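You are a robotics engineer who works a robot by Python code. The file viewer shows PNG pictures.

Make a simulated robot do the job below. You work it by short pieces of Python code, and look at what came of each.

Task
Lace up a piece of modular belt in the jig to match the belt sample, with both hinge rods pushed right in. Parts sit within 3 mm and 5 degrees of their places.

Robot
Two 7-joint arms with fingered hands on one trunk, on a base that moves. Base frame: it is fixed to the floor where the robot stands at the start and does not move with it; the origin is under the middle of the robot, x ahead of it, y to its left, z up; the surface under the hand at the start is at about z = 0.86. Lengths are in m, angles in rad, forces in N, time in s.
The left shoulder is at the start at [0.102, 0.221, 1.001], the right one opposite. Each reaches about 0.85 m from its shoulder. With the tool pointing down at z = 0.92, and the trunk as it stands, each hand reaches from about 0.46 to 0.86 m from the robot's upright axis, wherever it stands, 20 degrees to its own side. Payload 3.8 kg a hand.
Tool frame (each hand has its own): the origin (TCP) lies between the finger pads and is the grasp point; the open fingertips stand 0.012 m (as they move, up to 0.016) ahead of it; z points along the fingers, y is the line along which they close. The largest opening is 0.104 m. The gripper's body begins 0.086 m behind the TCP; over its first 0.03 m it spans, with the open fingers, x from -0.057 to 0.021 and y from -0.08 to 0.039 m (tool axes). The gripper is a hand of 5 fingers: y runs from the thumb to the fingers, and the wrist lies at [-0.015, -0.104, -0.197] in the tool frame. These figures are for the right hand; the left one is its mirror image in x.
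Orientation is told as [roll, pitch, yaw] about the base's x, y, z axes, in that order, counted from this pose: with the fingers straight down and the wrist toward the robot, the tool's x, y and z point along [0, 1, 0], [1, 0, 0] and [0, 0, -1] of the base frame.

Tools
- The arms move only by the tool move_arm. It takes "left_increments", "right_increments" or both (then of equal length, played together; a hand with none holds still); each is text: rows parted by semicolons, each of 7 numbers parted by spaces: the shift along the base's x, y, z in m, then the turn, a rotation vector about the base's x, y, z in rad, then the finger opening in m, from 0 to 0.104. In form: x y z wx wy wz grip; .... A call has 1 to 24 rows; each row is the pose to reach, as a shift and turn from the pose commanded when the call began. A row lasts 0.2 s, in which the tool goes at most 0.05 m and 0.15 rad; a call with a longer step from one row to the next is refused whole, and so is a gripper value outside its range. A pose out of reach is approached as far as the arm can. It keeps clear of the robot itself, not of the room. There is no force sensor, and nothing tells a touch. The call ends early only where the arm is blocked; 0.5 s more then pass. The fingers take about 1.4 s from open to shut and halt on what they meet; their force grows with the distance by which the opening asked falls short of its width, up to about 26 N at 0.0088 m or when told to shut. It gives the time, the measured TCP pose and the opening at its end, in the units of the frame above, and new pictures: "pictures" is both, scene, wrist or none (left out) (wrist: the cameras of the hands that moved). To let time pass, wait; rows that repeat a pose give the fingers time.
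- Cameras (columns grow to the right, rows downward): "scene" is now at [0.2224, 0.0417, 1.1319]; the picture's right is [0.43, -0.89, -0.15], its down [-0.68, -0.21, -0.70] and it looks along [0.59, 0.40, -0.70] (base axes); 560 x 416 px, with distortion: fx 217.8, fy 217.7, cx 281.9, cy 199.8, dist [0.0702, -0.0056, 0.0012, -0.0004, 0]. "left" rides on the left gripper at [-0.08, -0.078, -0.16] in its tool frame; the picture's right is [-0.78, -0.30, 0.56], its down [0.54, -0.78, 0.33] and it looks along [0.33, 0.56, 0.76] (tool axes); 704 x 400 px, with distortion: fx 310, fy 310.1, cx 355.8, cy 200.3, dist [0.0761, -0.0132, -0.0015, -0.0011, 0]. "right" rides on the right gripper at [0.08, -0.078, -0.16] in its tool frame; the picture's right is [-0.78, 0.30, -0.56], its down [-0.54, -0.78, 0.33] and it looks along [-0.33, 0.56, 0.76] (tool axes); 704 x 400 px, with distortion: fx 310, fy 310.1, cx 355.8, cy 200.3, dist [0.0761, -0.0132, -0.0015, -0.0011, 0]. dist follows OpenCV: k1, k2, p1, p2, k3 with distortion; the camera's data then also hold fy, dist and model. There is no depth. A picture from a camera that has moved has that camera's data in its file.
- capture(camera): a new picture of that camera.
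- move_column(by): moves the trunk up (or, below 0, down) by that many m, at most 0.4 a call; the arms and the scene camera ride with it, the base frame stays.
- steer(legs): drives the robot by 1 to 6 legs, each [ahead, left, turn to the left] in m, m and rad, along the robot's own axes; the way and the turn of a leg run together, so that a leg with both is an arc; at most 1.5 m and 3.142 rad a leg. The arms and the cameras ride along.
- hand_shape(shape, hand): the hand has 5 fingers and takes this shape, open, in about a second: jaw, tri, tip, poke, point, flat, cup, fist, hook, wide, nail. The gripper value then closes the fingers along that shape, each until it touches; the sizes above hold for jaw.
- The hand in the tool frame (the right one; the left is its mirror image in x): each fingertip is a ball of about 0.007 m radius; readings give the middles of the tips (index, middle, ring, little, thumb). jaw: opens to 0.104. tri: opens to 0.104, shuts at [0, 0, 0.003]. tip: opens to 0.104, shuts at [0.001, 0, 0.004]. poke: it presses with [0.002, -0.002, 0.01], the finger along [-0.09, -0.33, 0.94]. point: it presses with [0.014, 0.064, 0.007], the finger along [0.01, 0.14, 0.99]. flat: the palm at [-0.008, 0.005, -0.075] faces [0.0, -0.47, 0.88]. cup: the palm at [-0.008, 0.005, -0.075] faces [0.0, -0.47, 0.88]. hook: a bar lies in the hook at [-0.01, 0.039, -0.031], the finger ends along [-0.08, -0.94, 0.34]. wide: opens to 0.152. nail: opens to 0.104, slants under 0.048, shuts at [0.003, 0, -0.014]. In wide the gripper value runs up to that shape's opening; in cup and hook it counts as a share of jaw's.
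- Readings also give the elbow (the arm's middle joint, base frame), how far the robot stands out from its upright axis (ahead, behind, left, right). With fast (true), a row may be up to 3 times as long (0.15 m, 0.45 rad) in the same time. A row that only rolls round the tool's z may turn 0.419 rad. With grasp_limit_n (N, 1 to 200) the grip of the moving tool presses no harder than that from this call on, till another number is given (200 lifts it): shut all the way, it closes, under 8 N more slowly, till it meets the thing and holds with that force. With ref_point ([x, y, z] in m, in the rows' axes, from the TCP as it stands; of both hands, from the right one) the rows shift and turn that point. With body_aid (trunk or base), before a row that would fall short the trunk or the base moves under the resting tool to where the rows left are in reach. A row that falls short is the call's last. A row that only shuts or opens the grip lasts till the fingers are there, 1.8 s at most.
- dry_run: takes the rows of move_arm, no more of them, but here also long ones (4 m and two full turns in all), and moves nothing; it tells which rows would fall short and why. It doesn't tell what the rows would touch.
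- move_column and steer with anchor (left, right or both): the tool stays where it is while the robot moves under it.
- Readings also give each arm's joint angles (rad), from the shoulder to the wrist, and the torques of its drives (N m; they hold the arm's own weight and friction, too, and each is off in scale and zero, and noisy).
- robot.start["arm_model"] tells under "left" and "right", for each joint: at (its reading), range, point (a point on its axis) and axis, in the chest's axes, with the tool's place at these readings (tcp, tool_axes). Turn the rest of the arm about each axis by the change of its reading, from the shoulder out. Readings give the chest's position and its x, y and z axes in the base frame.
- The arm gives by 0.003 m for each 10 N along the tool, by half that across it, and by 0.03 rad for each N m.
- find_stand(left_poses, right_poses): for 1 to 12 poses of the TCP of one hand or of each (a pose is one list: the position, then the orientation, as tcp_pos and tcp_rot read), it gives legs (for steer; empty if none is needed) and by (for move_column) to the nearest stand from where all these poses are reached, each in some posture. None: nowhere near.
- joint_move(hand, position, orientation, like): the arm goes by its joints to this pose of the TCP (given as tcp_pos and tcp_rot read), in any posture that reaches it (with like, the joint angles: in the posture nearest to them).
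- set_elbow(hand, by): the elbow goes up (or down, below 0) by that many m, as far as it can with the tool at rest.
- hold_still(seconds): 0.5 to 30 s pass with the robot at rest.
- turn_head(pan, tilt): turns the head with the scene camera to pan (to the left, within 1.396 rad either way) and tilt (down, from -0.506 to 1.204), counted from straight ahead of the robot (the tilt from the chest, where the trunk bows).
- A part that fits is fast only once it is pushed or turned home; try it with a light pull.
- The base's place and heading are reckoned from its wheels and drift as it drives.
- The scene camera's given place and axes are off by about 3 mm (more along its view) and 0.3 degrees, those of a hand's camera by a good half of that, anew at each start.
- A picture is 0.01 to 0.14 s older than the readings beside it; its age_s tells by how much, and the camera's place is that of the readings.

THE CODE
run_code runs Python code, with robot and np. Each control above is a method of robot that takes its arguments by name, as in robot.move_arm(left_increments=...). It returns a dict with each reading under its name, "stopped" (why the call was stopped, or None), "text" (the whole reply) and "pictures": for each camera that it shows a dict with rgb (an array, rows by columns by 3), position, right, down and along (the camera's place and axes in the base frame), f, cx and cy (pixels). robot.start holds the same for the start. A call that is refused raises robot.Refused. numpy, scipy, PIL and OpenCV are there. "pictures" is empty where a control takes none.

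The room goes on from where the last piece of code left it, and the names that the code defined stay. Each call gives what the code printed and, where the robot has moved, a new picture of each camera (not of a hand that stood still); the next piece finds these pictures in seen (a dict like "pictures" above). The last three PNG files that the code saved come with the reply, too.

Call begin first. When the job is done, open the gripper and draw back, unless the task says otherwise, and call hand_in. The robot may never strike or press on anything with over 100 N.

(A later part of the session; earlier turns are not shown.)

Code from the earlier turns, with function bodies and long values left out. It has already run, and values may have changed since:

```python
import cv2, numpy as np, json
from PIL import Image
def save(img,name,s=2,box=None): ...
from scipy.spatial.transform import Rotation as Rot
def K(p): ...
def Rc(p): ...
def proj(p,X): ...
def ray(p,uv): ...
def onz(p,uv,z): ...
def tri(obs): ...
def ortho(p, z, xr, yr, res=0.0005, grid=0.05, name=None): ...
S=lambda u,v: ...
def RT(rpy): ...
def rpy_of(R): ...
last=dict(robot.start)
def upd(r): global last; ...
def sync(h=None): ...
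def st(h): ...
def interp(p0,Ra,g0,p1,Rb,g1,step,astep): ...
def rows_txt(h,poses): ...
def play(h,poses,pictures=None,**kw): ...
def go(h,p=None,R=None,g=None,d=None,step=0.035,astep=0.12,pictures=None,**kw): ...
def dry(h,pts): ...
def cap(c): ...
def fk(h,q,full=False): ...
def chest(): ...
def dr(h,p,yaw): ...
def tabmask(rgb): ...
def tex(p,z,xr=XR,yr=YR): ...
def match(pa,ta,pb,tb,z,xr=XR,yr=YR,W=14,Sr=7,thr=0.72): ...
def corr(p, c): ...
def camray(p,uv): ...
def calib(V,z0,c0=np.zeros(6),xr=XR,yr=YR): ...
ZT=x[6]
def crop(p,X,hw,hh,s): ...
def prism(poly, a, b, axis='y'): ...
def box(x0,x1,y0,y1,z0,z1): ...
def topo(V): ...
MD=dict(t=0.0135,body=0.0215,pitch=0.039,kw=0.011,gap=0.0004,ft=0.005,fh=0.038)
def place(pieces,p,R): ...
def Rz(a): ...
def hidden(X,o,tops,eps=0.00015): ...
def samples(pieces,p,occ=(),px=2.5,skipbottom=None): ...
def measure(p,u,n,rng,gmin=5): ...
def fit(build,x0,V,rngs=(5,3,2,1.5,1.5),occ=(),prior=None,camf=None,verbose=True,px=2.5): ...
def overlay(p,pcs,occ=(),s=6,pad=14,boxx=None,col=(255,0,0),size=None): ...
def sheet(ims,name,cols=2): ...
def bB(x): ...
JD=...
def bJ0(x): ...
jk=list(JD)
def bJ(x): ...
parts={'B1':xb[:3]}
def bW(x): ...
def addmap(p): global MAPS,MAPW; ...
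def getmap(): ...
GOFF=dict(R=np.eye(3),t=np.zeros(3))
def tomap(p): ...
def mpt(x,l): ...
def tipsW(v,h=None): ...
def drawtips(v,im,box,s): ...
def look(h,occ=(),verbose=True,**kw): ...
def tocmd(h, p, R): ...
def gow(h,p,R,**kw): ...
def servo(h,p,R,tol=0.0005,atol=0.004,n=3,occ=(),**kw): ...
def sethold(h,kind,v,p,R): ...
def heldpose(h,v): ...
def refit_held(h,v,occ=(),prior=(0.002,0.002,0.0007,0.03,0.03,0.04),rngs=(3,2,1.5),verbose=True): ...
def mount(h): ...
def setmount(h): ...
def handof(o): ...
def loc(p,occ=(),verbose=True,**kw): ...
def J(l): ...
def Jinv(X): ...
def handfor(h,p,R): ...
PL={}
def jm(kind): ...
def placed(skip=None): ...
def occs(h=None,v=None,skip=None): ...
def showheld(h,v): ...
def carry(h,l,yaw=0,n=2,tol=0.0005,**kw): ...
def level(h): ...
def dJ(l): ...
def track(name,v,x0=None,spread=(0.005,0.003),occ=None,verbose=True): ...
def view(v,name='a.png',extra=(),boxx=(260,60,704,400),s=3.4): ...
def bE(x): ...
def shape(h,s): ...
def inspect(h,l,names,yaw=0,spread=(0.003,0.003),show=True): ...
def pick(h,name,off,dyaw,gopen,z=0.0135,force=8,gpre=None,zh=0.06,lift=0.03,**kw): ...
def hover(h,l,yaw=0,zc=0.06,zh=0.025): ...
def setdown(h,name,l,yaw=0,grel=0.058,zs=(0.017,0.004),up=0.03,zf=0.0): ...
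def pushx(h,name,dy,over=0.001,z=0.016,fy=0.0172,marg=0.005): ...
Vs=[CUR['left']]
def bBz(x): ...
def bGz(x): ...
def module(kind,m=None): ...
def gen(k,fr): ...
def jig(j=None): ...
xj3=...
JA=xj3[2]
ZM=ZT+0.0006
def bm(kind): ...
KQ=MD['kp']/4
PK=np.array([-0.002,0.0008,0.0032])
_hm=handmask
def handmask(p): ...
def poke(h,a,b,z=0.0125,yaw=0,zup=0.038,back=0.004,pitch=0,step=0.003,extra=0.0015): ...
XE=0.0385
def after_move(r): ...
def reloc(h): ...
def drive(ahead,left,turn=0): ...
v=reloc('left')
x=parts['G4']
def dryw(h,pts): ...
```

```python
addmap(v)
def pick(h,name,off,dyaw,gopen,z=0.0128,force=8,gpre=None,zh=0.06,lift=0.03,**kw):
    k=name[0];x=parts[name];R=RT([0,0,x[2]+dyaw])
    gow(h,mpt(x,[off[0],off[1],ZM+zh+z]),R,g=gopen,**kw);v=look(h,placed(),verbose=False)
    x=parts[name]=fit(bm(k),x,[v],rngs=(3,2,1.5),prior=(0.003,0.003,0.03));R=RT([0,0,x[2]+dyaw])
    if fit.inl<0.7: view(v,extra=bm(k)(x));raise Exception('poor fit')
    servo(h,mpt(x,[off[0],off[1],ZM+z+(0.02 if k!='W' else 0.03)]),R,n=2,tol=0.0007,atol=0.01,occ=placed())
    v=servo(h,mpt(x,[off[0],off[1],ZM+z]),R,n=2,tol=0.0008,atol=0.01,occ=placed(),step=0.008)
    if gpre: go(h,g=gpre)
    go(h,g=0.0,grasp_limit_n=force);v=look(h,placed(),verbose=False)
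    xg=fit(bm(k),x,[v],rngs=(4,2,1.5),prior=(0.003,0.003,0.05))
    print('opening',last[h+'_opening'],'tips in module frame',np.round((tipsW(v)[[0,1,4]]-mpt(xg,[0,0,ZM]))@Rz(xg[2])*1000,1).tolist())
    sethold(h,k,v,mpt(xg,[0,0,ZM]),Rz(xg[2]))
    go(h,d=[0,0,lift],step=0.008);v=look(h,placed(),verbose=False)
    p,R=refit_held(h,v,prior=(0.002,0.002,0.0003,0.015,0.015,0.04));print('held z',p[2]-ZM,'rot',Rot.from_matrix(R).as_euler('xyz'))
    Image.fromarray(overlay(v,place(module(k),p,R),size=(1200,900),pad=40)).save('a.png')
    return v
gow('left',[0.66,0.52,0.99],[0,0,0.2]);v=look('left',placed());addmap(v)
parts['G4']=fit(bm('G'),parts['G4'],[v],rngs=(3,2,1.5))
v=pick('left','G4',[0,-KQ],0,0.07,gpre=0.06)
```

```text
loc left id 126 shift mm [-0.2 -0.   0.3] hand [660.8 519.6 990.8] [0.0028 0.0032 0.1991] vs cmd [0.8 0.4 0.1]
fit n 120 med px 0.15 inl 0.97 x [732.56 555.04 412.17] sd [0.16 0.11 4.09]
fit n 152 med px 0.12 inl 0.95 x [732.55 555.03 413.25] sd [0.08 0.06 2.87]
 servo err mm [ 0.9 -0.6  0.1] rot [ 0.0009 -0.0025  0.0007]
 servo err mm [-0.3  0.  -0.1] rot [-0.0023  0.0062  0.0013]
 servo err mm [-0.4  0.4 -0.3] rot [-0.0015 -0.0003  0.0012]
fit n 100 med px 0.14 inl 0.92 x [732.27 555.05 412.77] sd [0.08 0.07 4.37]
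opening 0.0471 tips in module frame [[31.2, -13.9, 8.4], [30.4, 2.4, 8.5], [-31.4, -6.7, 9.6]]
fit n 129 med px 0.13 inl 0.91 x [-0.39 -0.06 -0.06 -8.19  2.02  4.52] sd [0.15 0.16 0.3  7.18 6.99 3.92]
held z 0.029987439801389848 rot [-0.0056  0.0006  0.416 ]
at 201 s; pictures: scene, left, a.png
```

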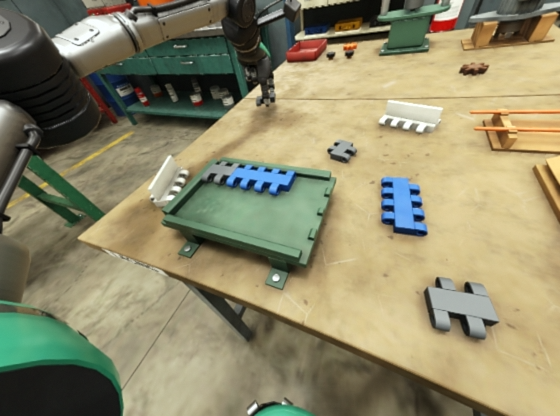

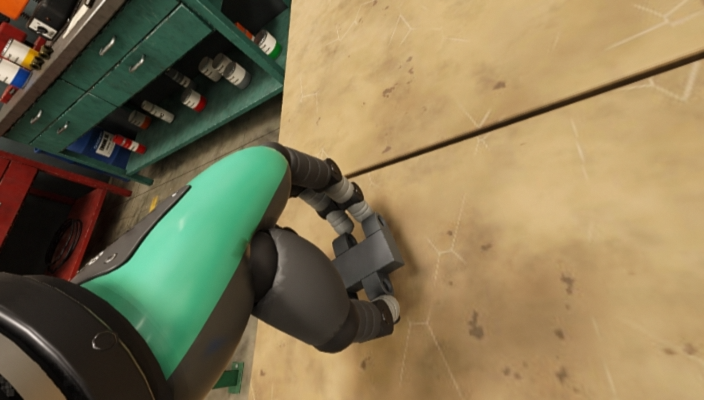

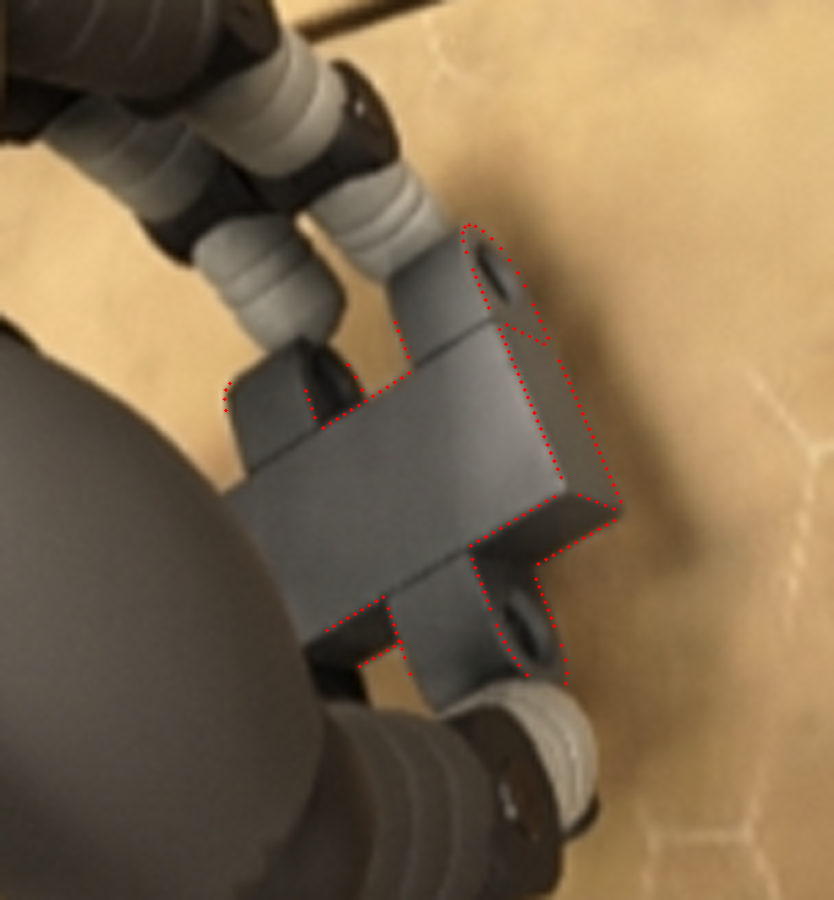

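```python
go('left',d=[0,0,0.09],step=0.02);go('left',p=[0.62,0.45,0.995],R=[0,0,JA])
r=drive(-0.11,-0.10)
v=reloc('left')
print(dryw('left',[(J([0.018,-0.082,0.07]),[0,0,JA]),(J([0.018,-0.082,0.012]),[0,0,JA]),(J([-0.05,-0.095,0.012]),[0,0,JA])]))
v=hover('left',[0.019,-0.0753])
```

```text
base [-0.1321, 0.0742, 0.002] chest [-0.0671, 0.0713, 1.0111] travel [-0.098, 0.358]
 reloc shift [ 0.8  0.1 -0.6] yaw -0.0025
 reloc shift [-0.  -0.1 -0.5] yaw 0.0001
 reloc shift [-0.   0.1 -0.6] yaw -0.0001
GOFF [ 0.0002 -0.0014  0.    ] -0.004526177735525882
loc left id 135 shift mm [-0.1  0.  -0.6] hand [511.4 348.2 994. ] [0.0014 0.0004 0.0646] vs cmd [ 0.3  0.4 -0.1]
every row is in reach
 held at [ 19.3 -74.8  25.7] rot [ 0.002  0.002 -0.003]
fit n 126 med px 0.11 inl 0.92 x [-0.07 -0.67 -0.01 -4.59 11.17 20.57] sd [0.26 0.2  0.47 6.64 8.36 3.98]
 held at [ 19.1 -75.5  25.7] rot [-0.003  0.013  0.017]
at 209 s; pictures: scene, right, left, a.png
```

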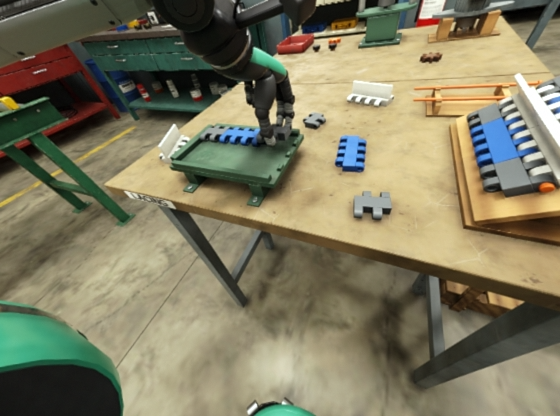

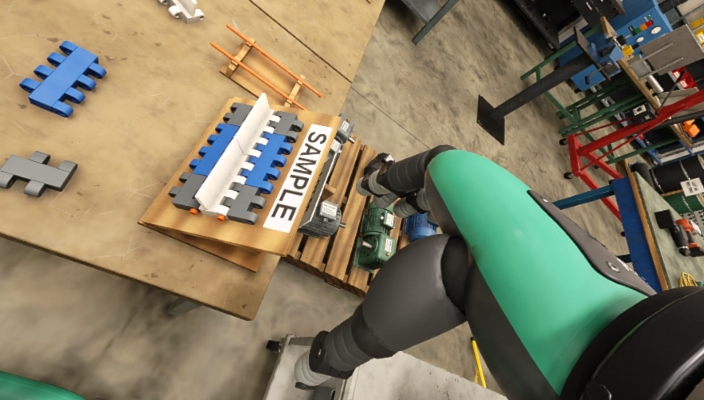

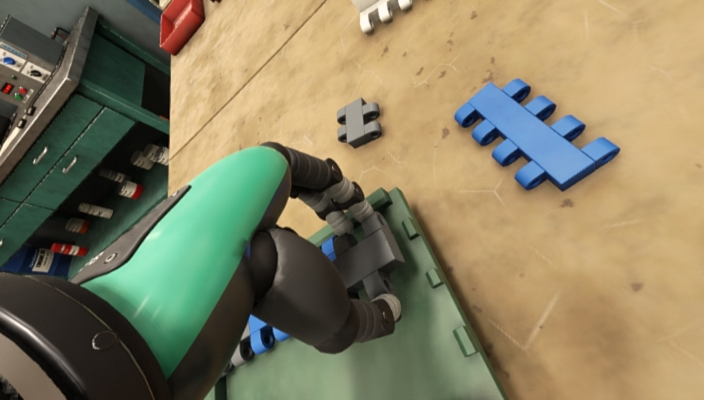

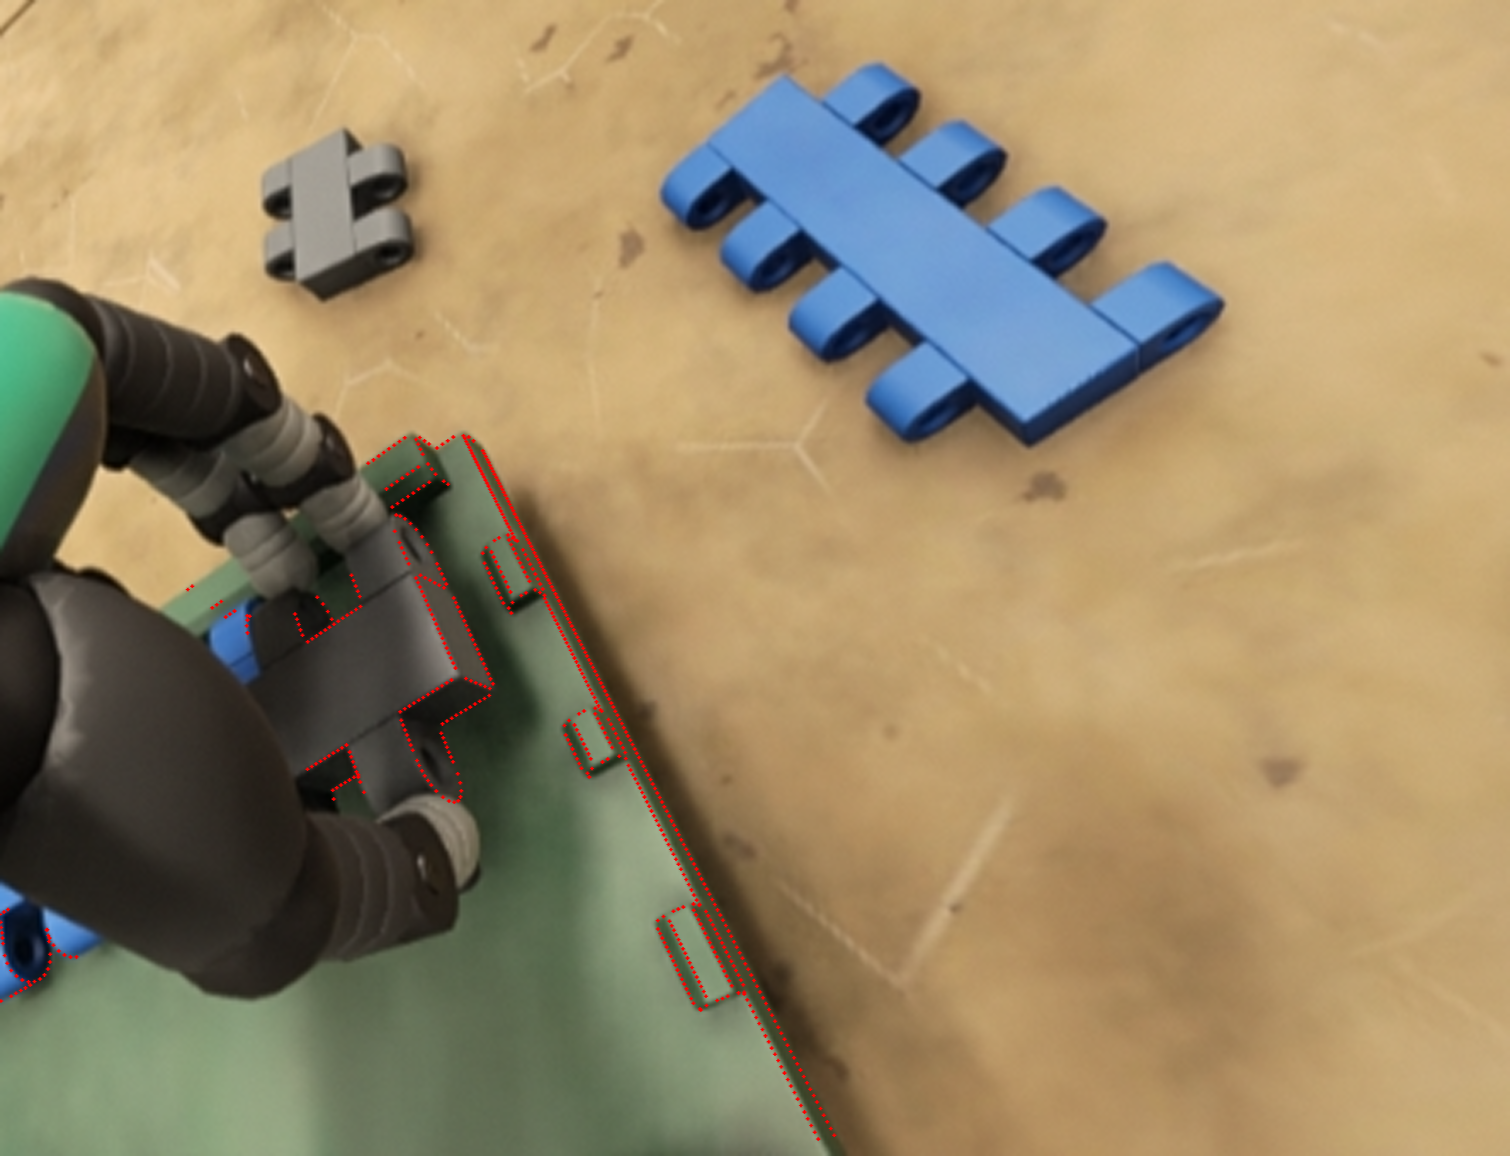

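```python
v=setdown('left','G4',[0.020,-0.0753],grel=0.056,zs=(0.017,0.005),zf=-0.0003)
```

```text
held at [ 20.  -76.1  16.8] rot [-0.004 -0.005  0.005]
 held at [ 19.5 -75.1  16.3] rot [-0.001  0.004 -0.001]
 held at [ 20.5 -75.    5.5] rot [ 0.005 -0.    -0.004]
 held at [ 20. -75.   1.] rot [-0.004 -0.004  0.005]
 held at [ 20. -75.   1.] rot [-0.004 -0.004  0.005]
G4 fit n 157 med px 0.19 inl 0.98 x [ 20.99 -74.42  -5.2 ] sd [0.09 0.06 3.67]
at 214 s; pictures: scene, left, a.png
```

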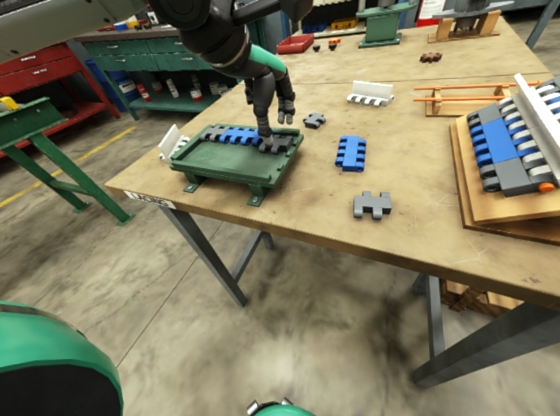

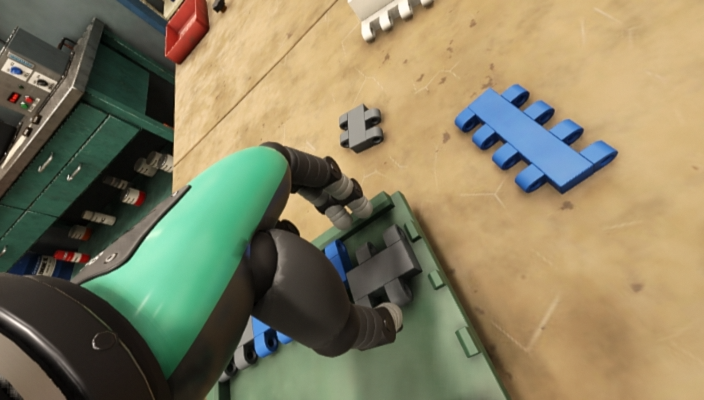

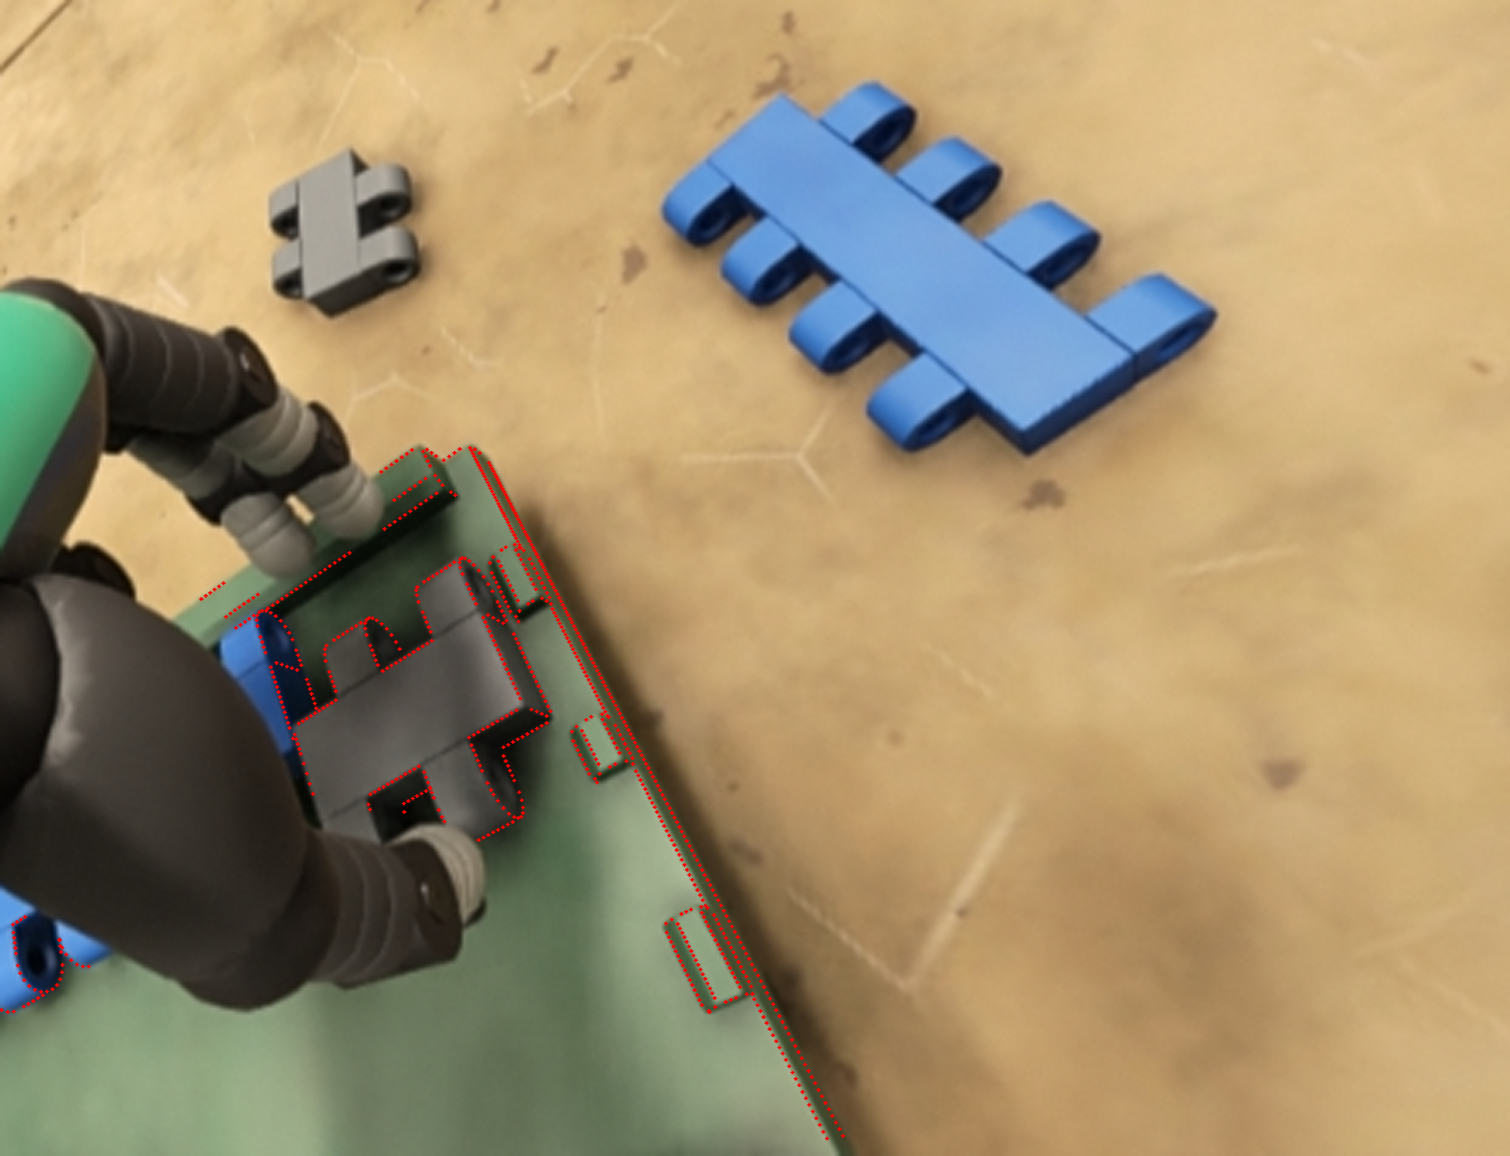

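```python
go('left',d=[0,0,0.01]);shape('left','poke');look('left',placed(),verbose=False)
y=PL['G4'][1]-0.003
poke('left',[-0.017,y],[0.0065,y])
PL['G4'][0]=XE
v=inspect('left',[0.04,0.03,0.07],['G4','B2'])
```

```text
servo err mm [-0.7  0.7  0.3] rot [-0.0025  0.0055  0.004 ]
lag -0.6 tip nominal [  7.1 -77.9  10.3] read [  4.6 -79.   11.8] aim [  6.5   -77.423]
G4 fit n 249 med px 0.16 inl 0.87 x [ 38.5  -74.36   2.74] sd [0.04 0.04 1.8 ]
B2 fit n 383 med px 0.15 inl 0.85 x [38.49  1.27 -0.25] sd [0.04 0.03 1.22]
at 223 s; pictures: scene, left, a.png
```

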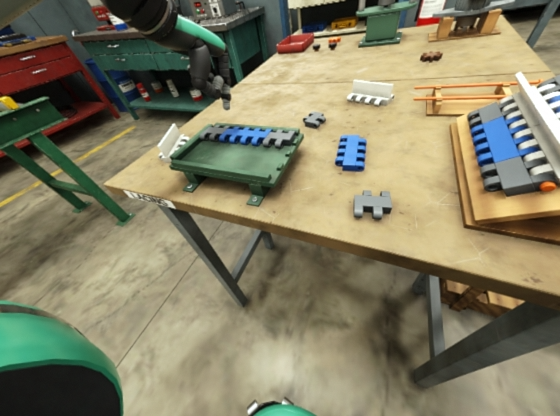

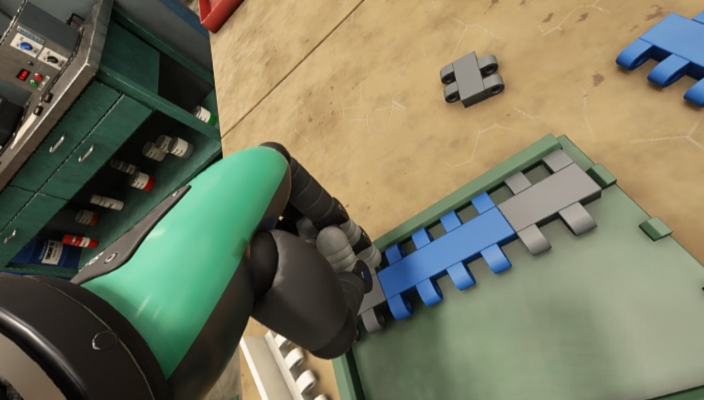

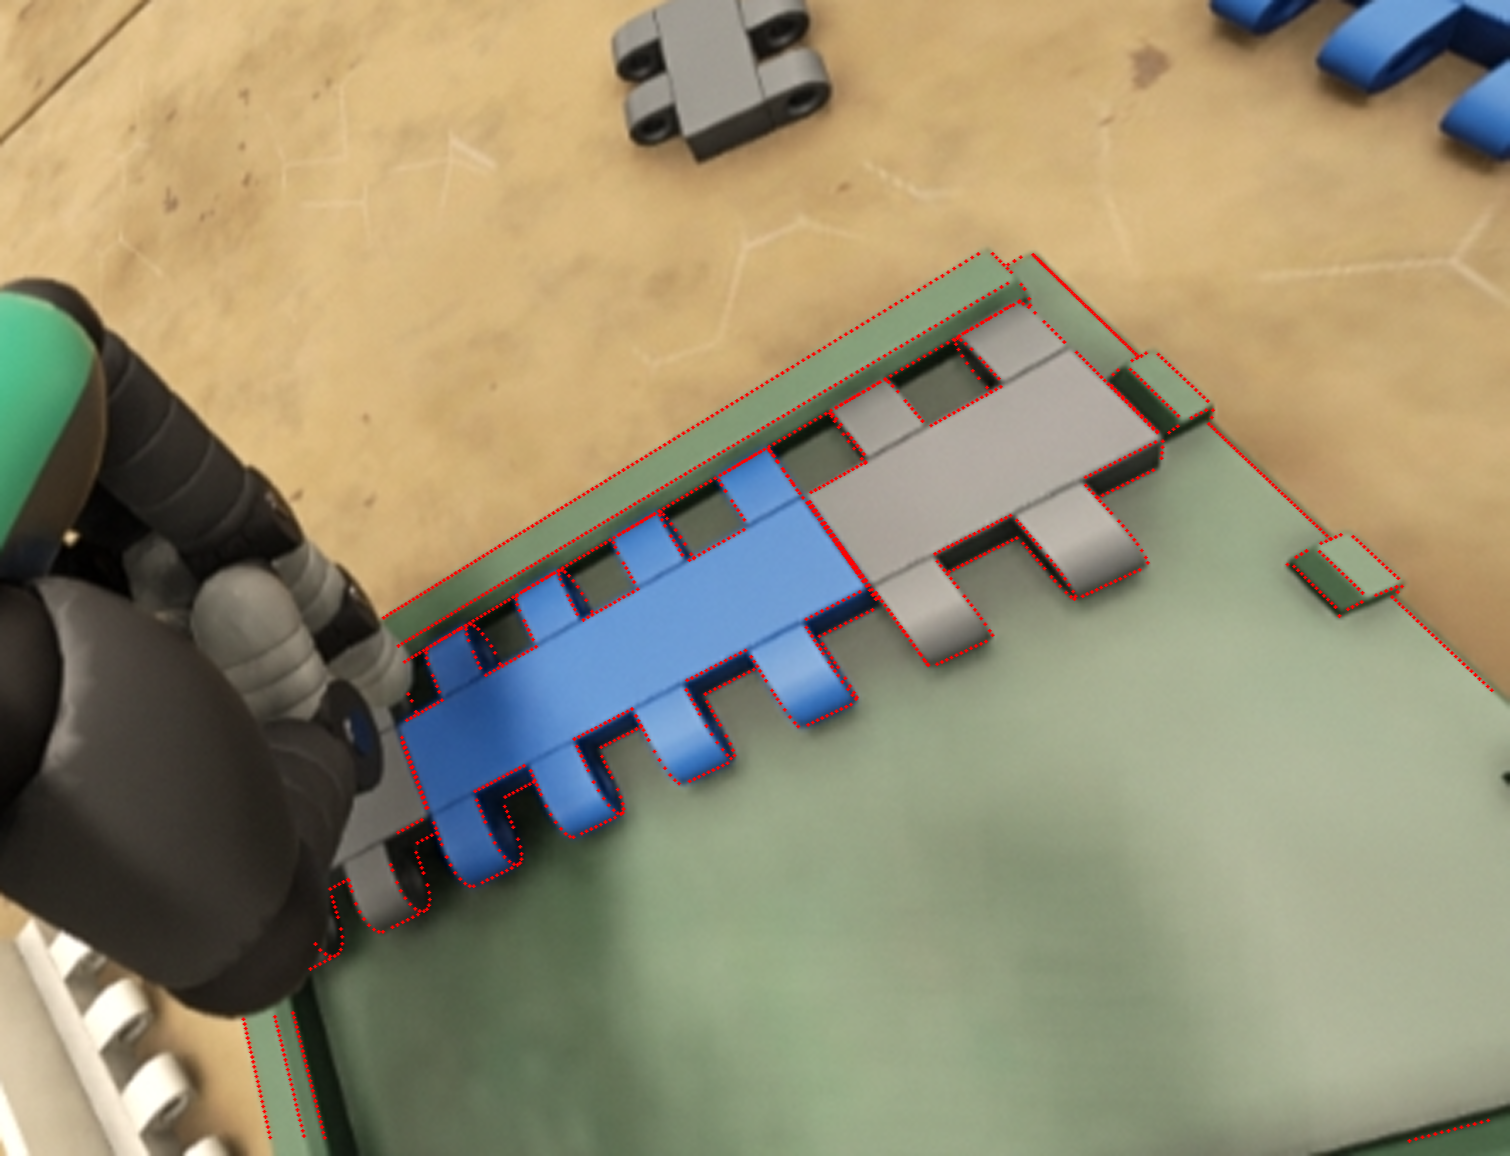

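```python
x=parts['G3']
print(dryw('left',[(mpt(x,[0,0,0.94]),[0,0,x[2]-np.pi/2]),(mpt(x,[0,0,0.872]),[0,0,x[2]-np.pi/2]),(mpt(x,[0,0,0.98]),[0,0,x[2]-np.pi/2]),(J([-0.037,0.045,0.07]),[0,0,JA-np.pi/2]),(J([-0.037,0.045,0.012]),[0,0,JA-np.pi/2]),(J([-0.037,-0.025,0.012]),[0,0,JA-np.pi/2])]))
shape('left','tri');look('left',placed(),verbose=False)
gow('left',mpt(x,[0,0,0.98]),[0,0,x[2]-np.pi/2],g=0.07);look('left',placed())
v=pick('left','G3',[0,0],-np.pi/2,0.07,gpre=0.058,z=0.0133)
```

```text
every row is in reach
loc left id 150 shift mm [ 1.5  0.9 -0.5] hand [584.3 303.7 980.9] [-0.0009  0.0028 -0.2482] vs cmd [ 1.1 -0.4  1.7]
fit n 177 med px 0.15 inl 0.98 x [ 582.6   303.09 1327.03] sd [0.05 0.07 2.61]
 servo err mm [ 0.3 -0.3 -0.7] rot [-0.0005 -0.0007  0.0031]
 servo err mm [-0.6  0.5  0. ] rot [ 0.0003 -0.0017 -0.0049]
 servo err mm [-0.  -0.4  0.1] rot [0.     0.0007 0.0042]
fit n 106 med px 0.14 inl 0.91 x [ 582.75  303.12 1323.46] sd [0.08 0.09 3.66]
opening 0.0461 tips in module frame [[-9.4, -30.6, 10.5], [7.4, -30.2, 9.3], [-0.7, 31.2, 10.6]]
fit n 138 med px 0.12 inl 0.98 x [  0.39   0.73   0.32  -2.11 -25.05   8.91] sd [0.19 0.23 0.48 6.31 9.14 3.37]
held z 0.03002595509132977 rot [-0.0023 -0.0237  1.3329]
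at 235 s; pictures: scene, left, a.png
```

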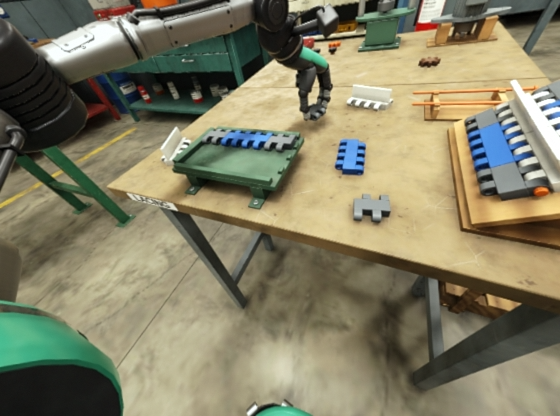

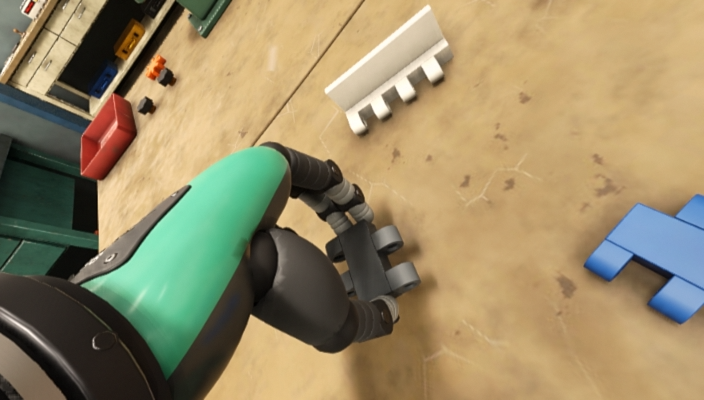

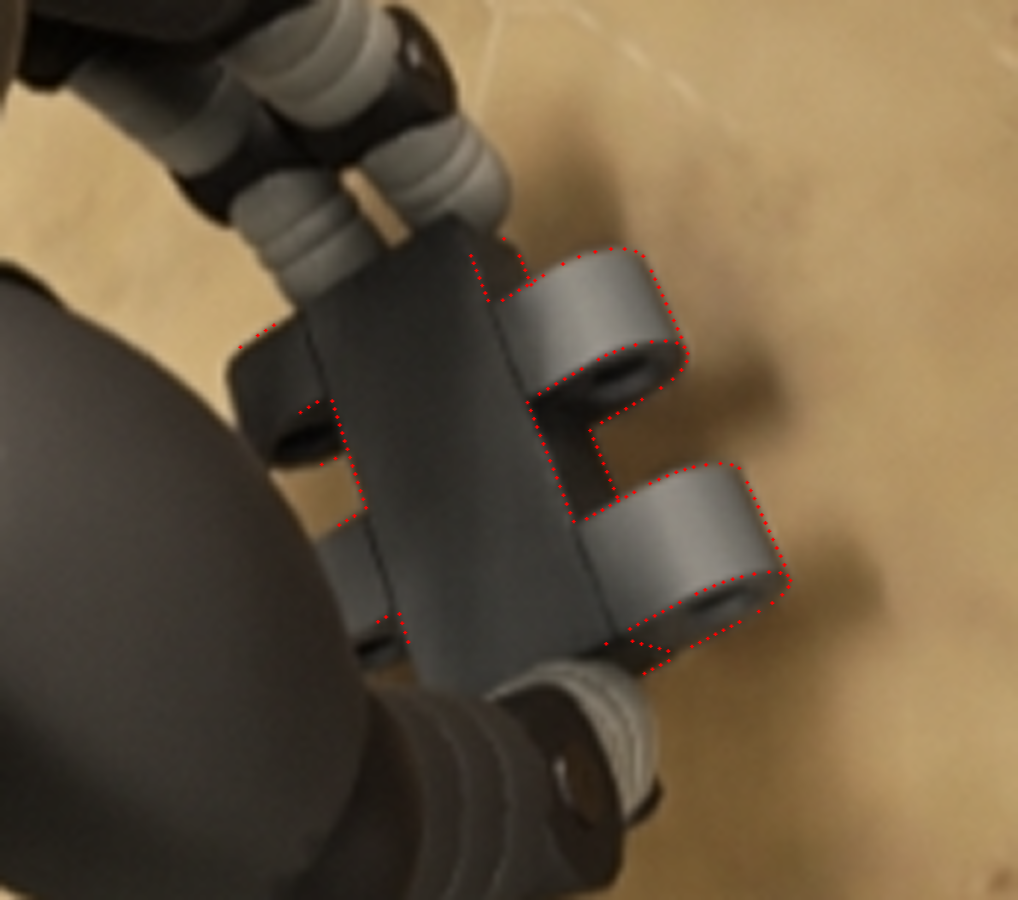

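```python
v=hover('left',[-0.0368,0.046],zc=0.065)
v=setdown('left','G3',[-0.0368,0.046],grel=0.057,zs=(0.015,0.004),zf=-0.0003)
```

```text
held at [-37.1  45.8  24.9] rot [ 0.004 -0.004 -0.001]
fit n 125 med px 0.11 inl 0.97 x [ 0.11 -0.04  0.44  9.42 -4.91 -3.09] sd [0.21 0.25 0.5  7.32 9.13 3.55]
 held at [-36.9  45.9  25.3] rot [ 0.013 -0.009 -0.004]
 held at [-36.4  45.3  15.6] rot [ 0.     0.001 -0.004]
 held at [-36.4  46.3  14.9] rot [0.    0.001 0.002]
 held at [-37.8  46.8   3.4] rot [0.001 0.001 0.005]
 held at [-36.6  45.3   5.4] rot [ 0.     0.001 -0.004]
 held at [-37.3  46.1  -0.1] rot [ 0.     0.002 -0.003]
 held at [-37.3  46.1  -0.1] rot [ 0.     0.002 -0.003]
G3 fit n 179 med px 0.16 inl 0.98 x [-37.51  45.99 -15.24] sd [0.06 0.05 2.3 ]
at 247 s; pictures: scene, left, a.png
```

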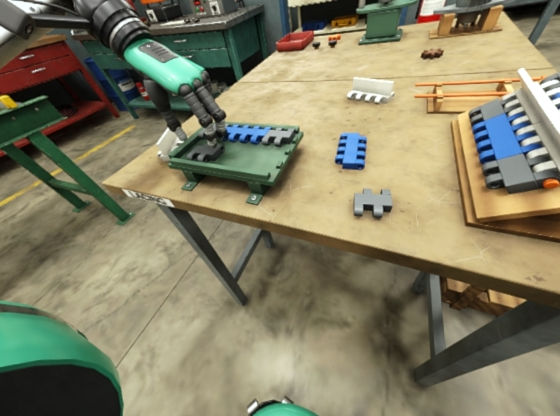

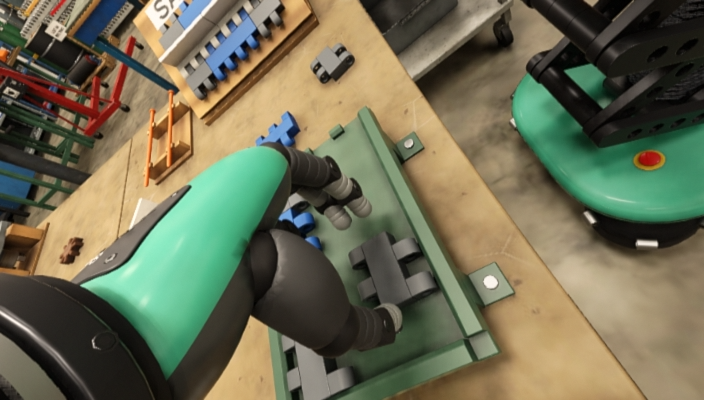

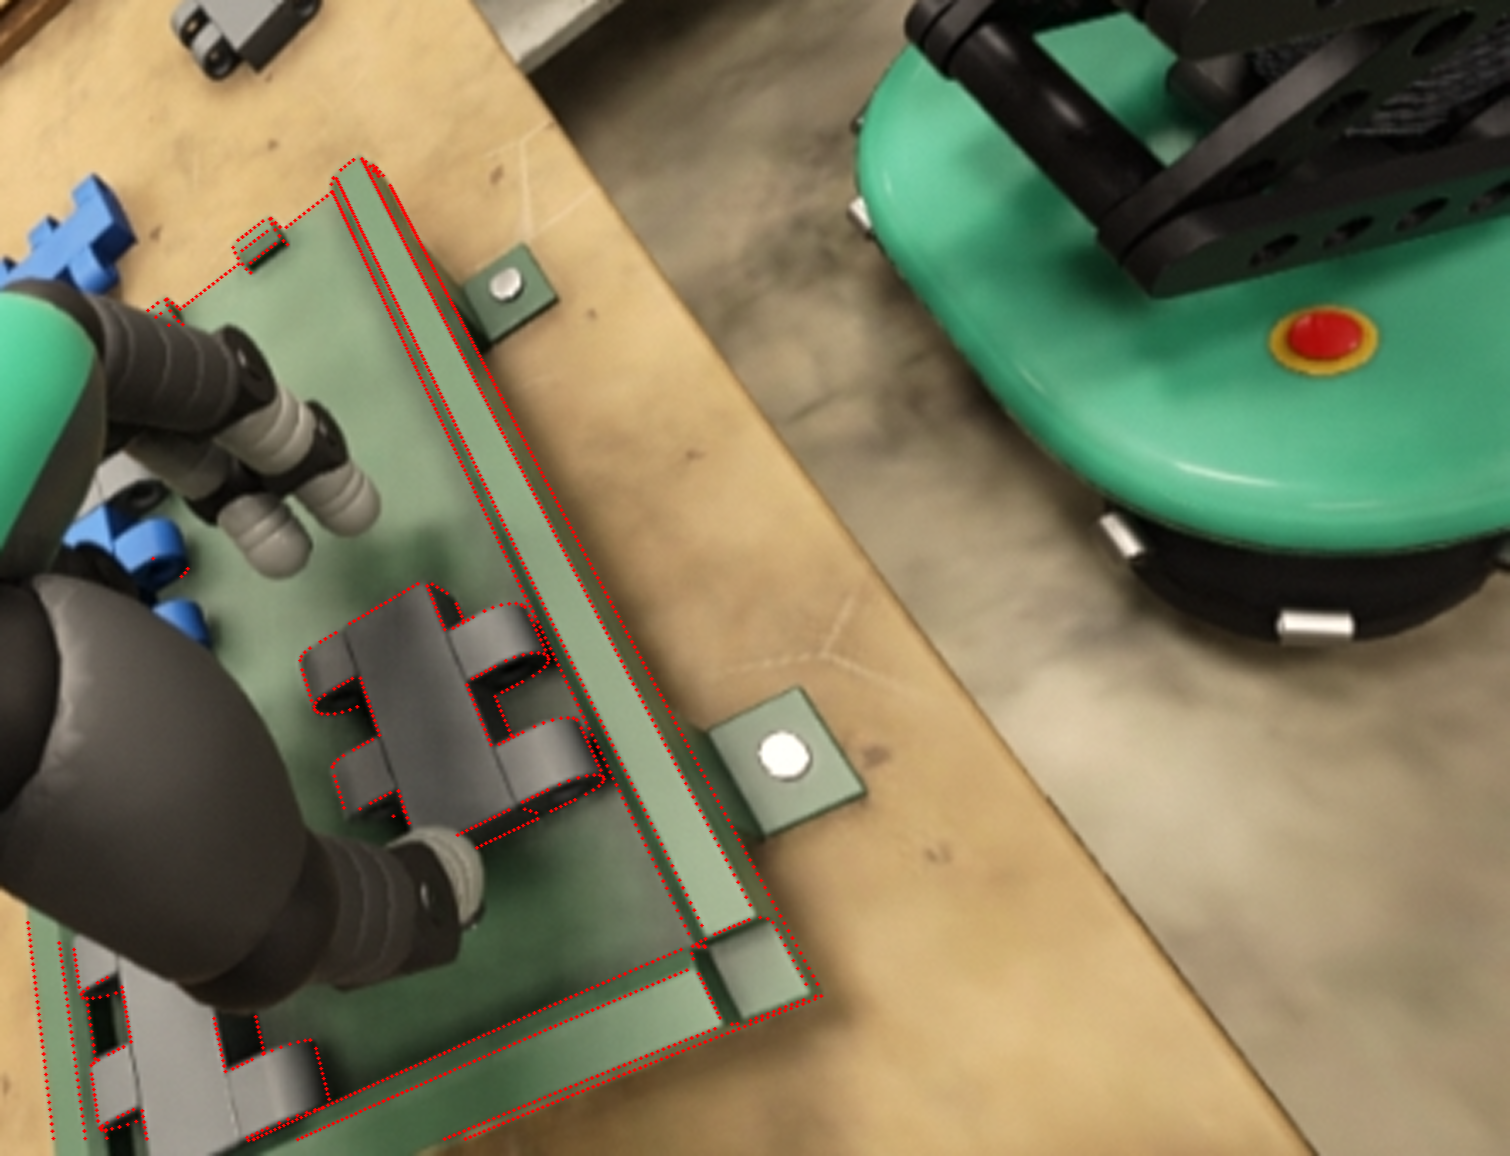

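```python
go('left',d=[0,0,0.01]);shape('left','poke');look('left',placed(),verbose=False)
poke('left',[-0.0368,0.009],[-0.0368,0.0458],yaw=-np.pi/2,step=0.004)
PL['G3']=np.array([-0.038,0.0768,0])
v=inspect('left',[-0.02,0.05,0.07],['G3'],yaw=-np.pi/2+0.3)
```

```text
servo err mm [-1.1  1.  -0.1] rot [-0.002   0.0026 -0.0028]
 servo err mm [0.6 0.6 0.9] rot [ 0.0015 -0.005  -0.0027]
lag 1.3 tip nominal [-36.2  46.    9.2] read [-37.1  45.4   9.5] aim [-36.8  45.8]
G3 fit n 198 med px 0.18 inl 0.94 x [-37.02  76.91  -2.84] sd [0.06 0.04 2.28]
at 257 s; pictures: scene, left, a.png
```

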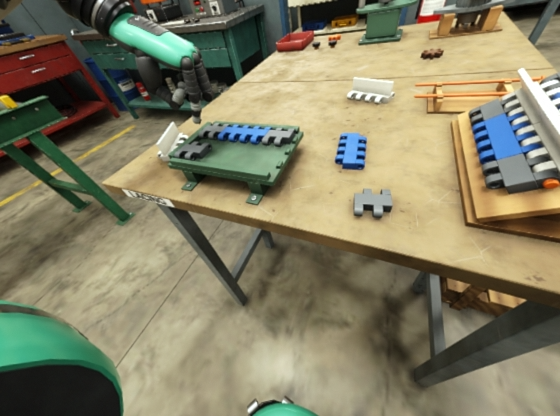

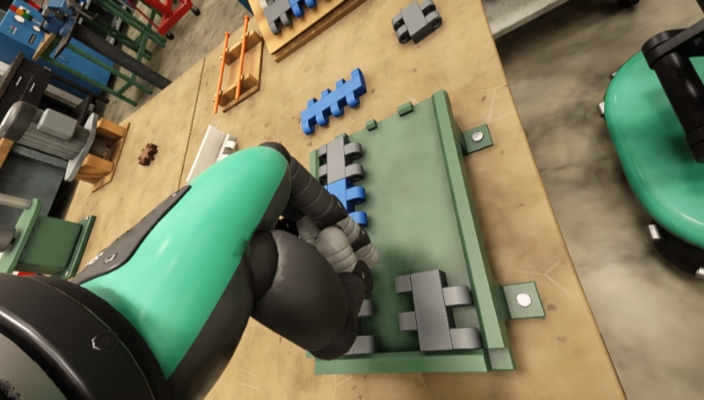

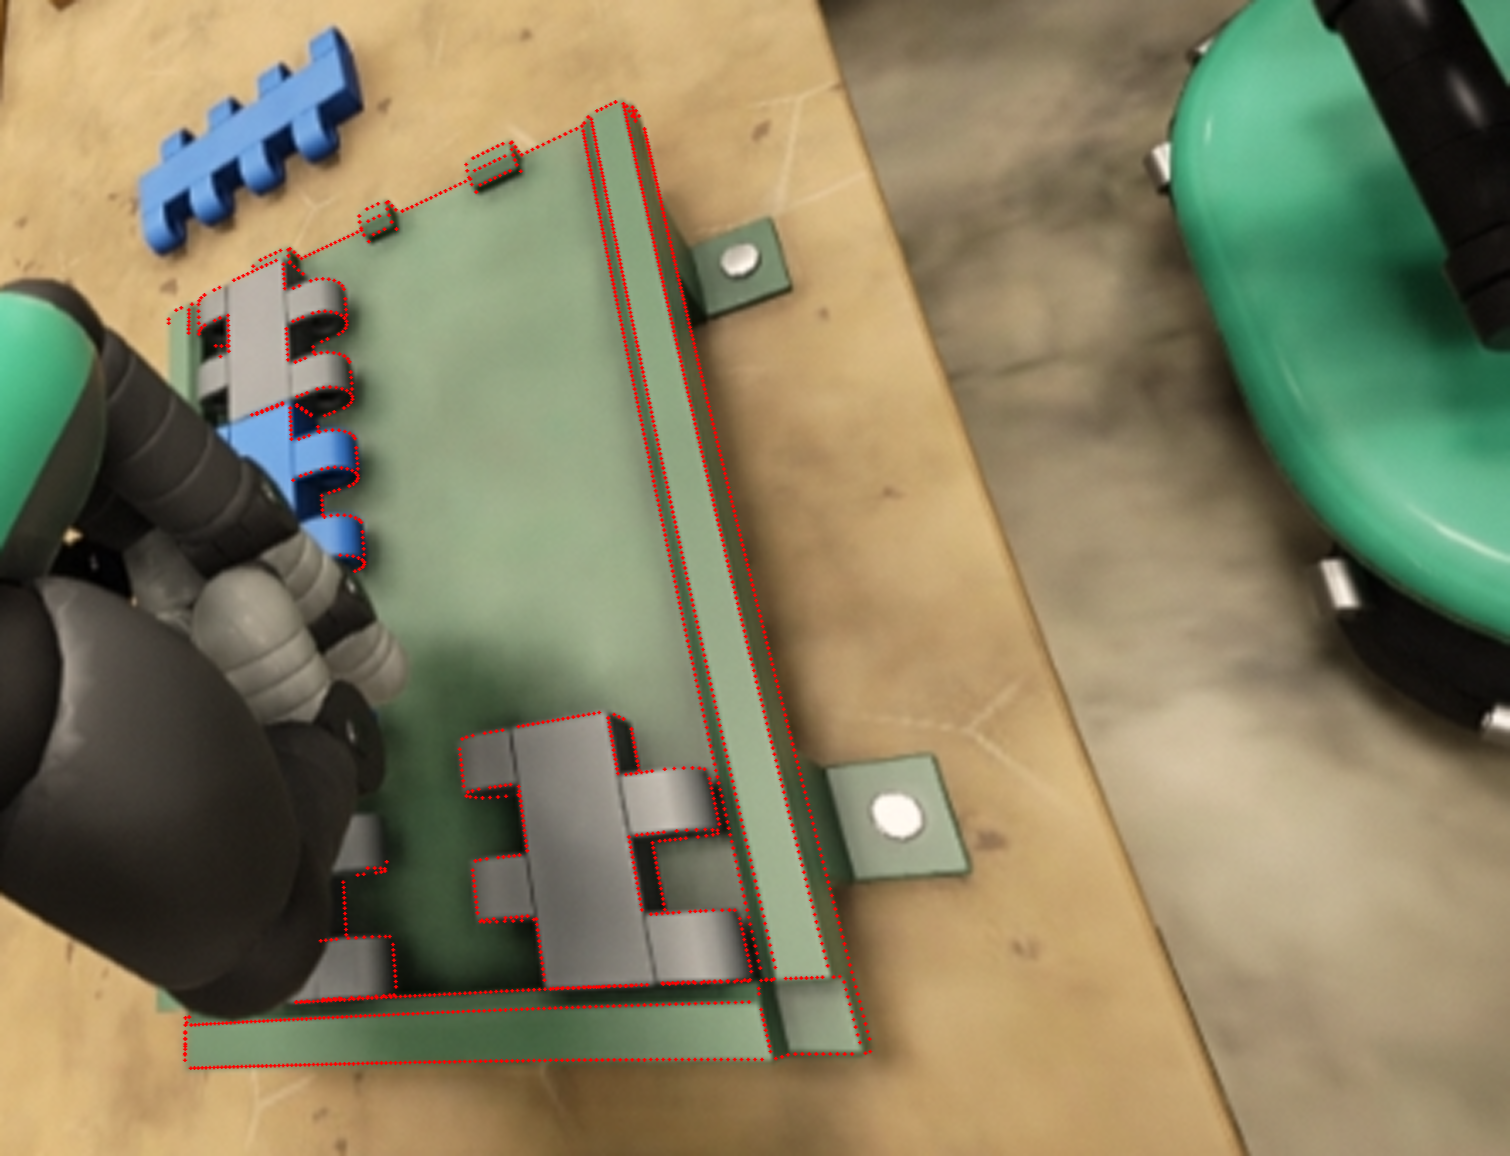

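```python
go('left',d=[0,0,0.02]);shape('left','tri');look('left',placed(),verbose=False)
x=parts['B1'];Rg=[0,0,x[2]-np.pi/2]
print(dryw('left',[(mpt(x,[0,0,0.98]),Rg),(mpt(x,[0,0,0.872]),Rg)]))
gow('left',mpt(x,[0,0,0.98]),Rg);look('left',placed(),verbose=False)
gow('left',mpt(x,[0,0,0.93]),Rg);v=look('left',placed())
x=parts['B1']=fit(bm('B'),x,[v],rngs=(3,2,1.5));Rg=[0,0,x[2]-np.pi/2]
v=servo('left',mpt(x,[0,0,ZM+0.029]),Rg,n=3,tol=0.0005,atol=0.008)
print(last['left_opening'],np.round((tipsW(v)[[0,1,4]]-mpt(x,[0,0,ZM]))@Rz(x[2])*1000,1).tolist())
bx=(260,120,500,400)
Image.fromarray(drawtips(v,overlay(v,bm('B')(x),boxx=bx,s=4),bx,4)).save('a.png')
```

```text
every row is in reach
loc left id 175 shift mm [2.  0.6 1. ] hand [469.5 185.2 930.1] [-0.0007  0.0029  0.1647] vs cmd [ 0.5 -1.1  0.7]
fit n 305 med px 0.15 inl 0.99 x [ 469.4   185.69 1731.62] sd [0.04 0.05 1.37]
 servo err mm [-0.7 -0.6 -0.5] rot [-0.0005  0.0043 -0.005 ]
 servo err mm [ 0.6 -0.1 -0.1] rot [ 0.0007 -0.002   0.0027]
 servo err mm [-0.1  0.4  0.9] rot [ 0.0019 -0.0026 -0.0046]
0.0984 [[-8.4, -58.0, 27.5], [8.0, -58.7, 26.0], [1.0, 59.1, 28.7]]
at 264 s; pictures: scene, left, a.png
```

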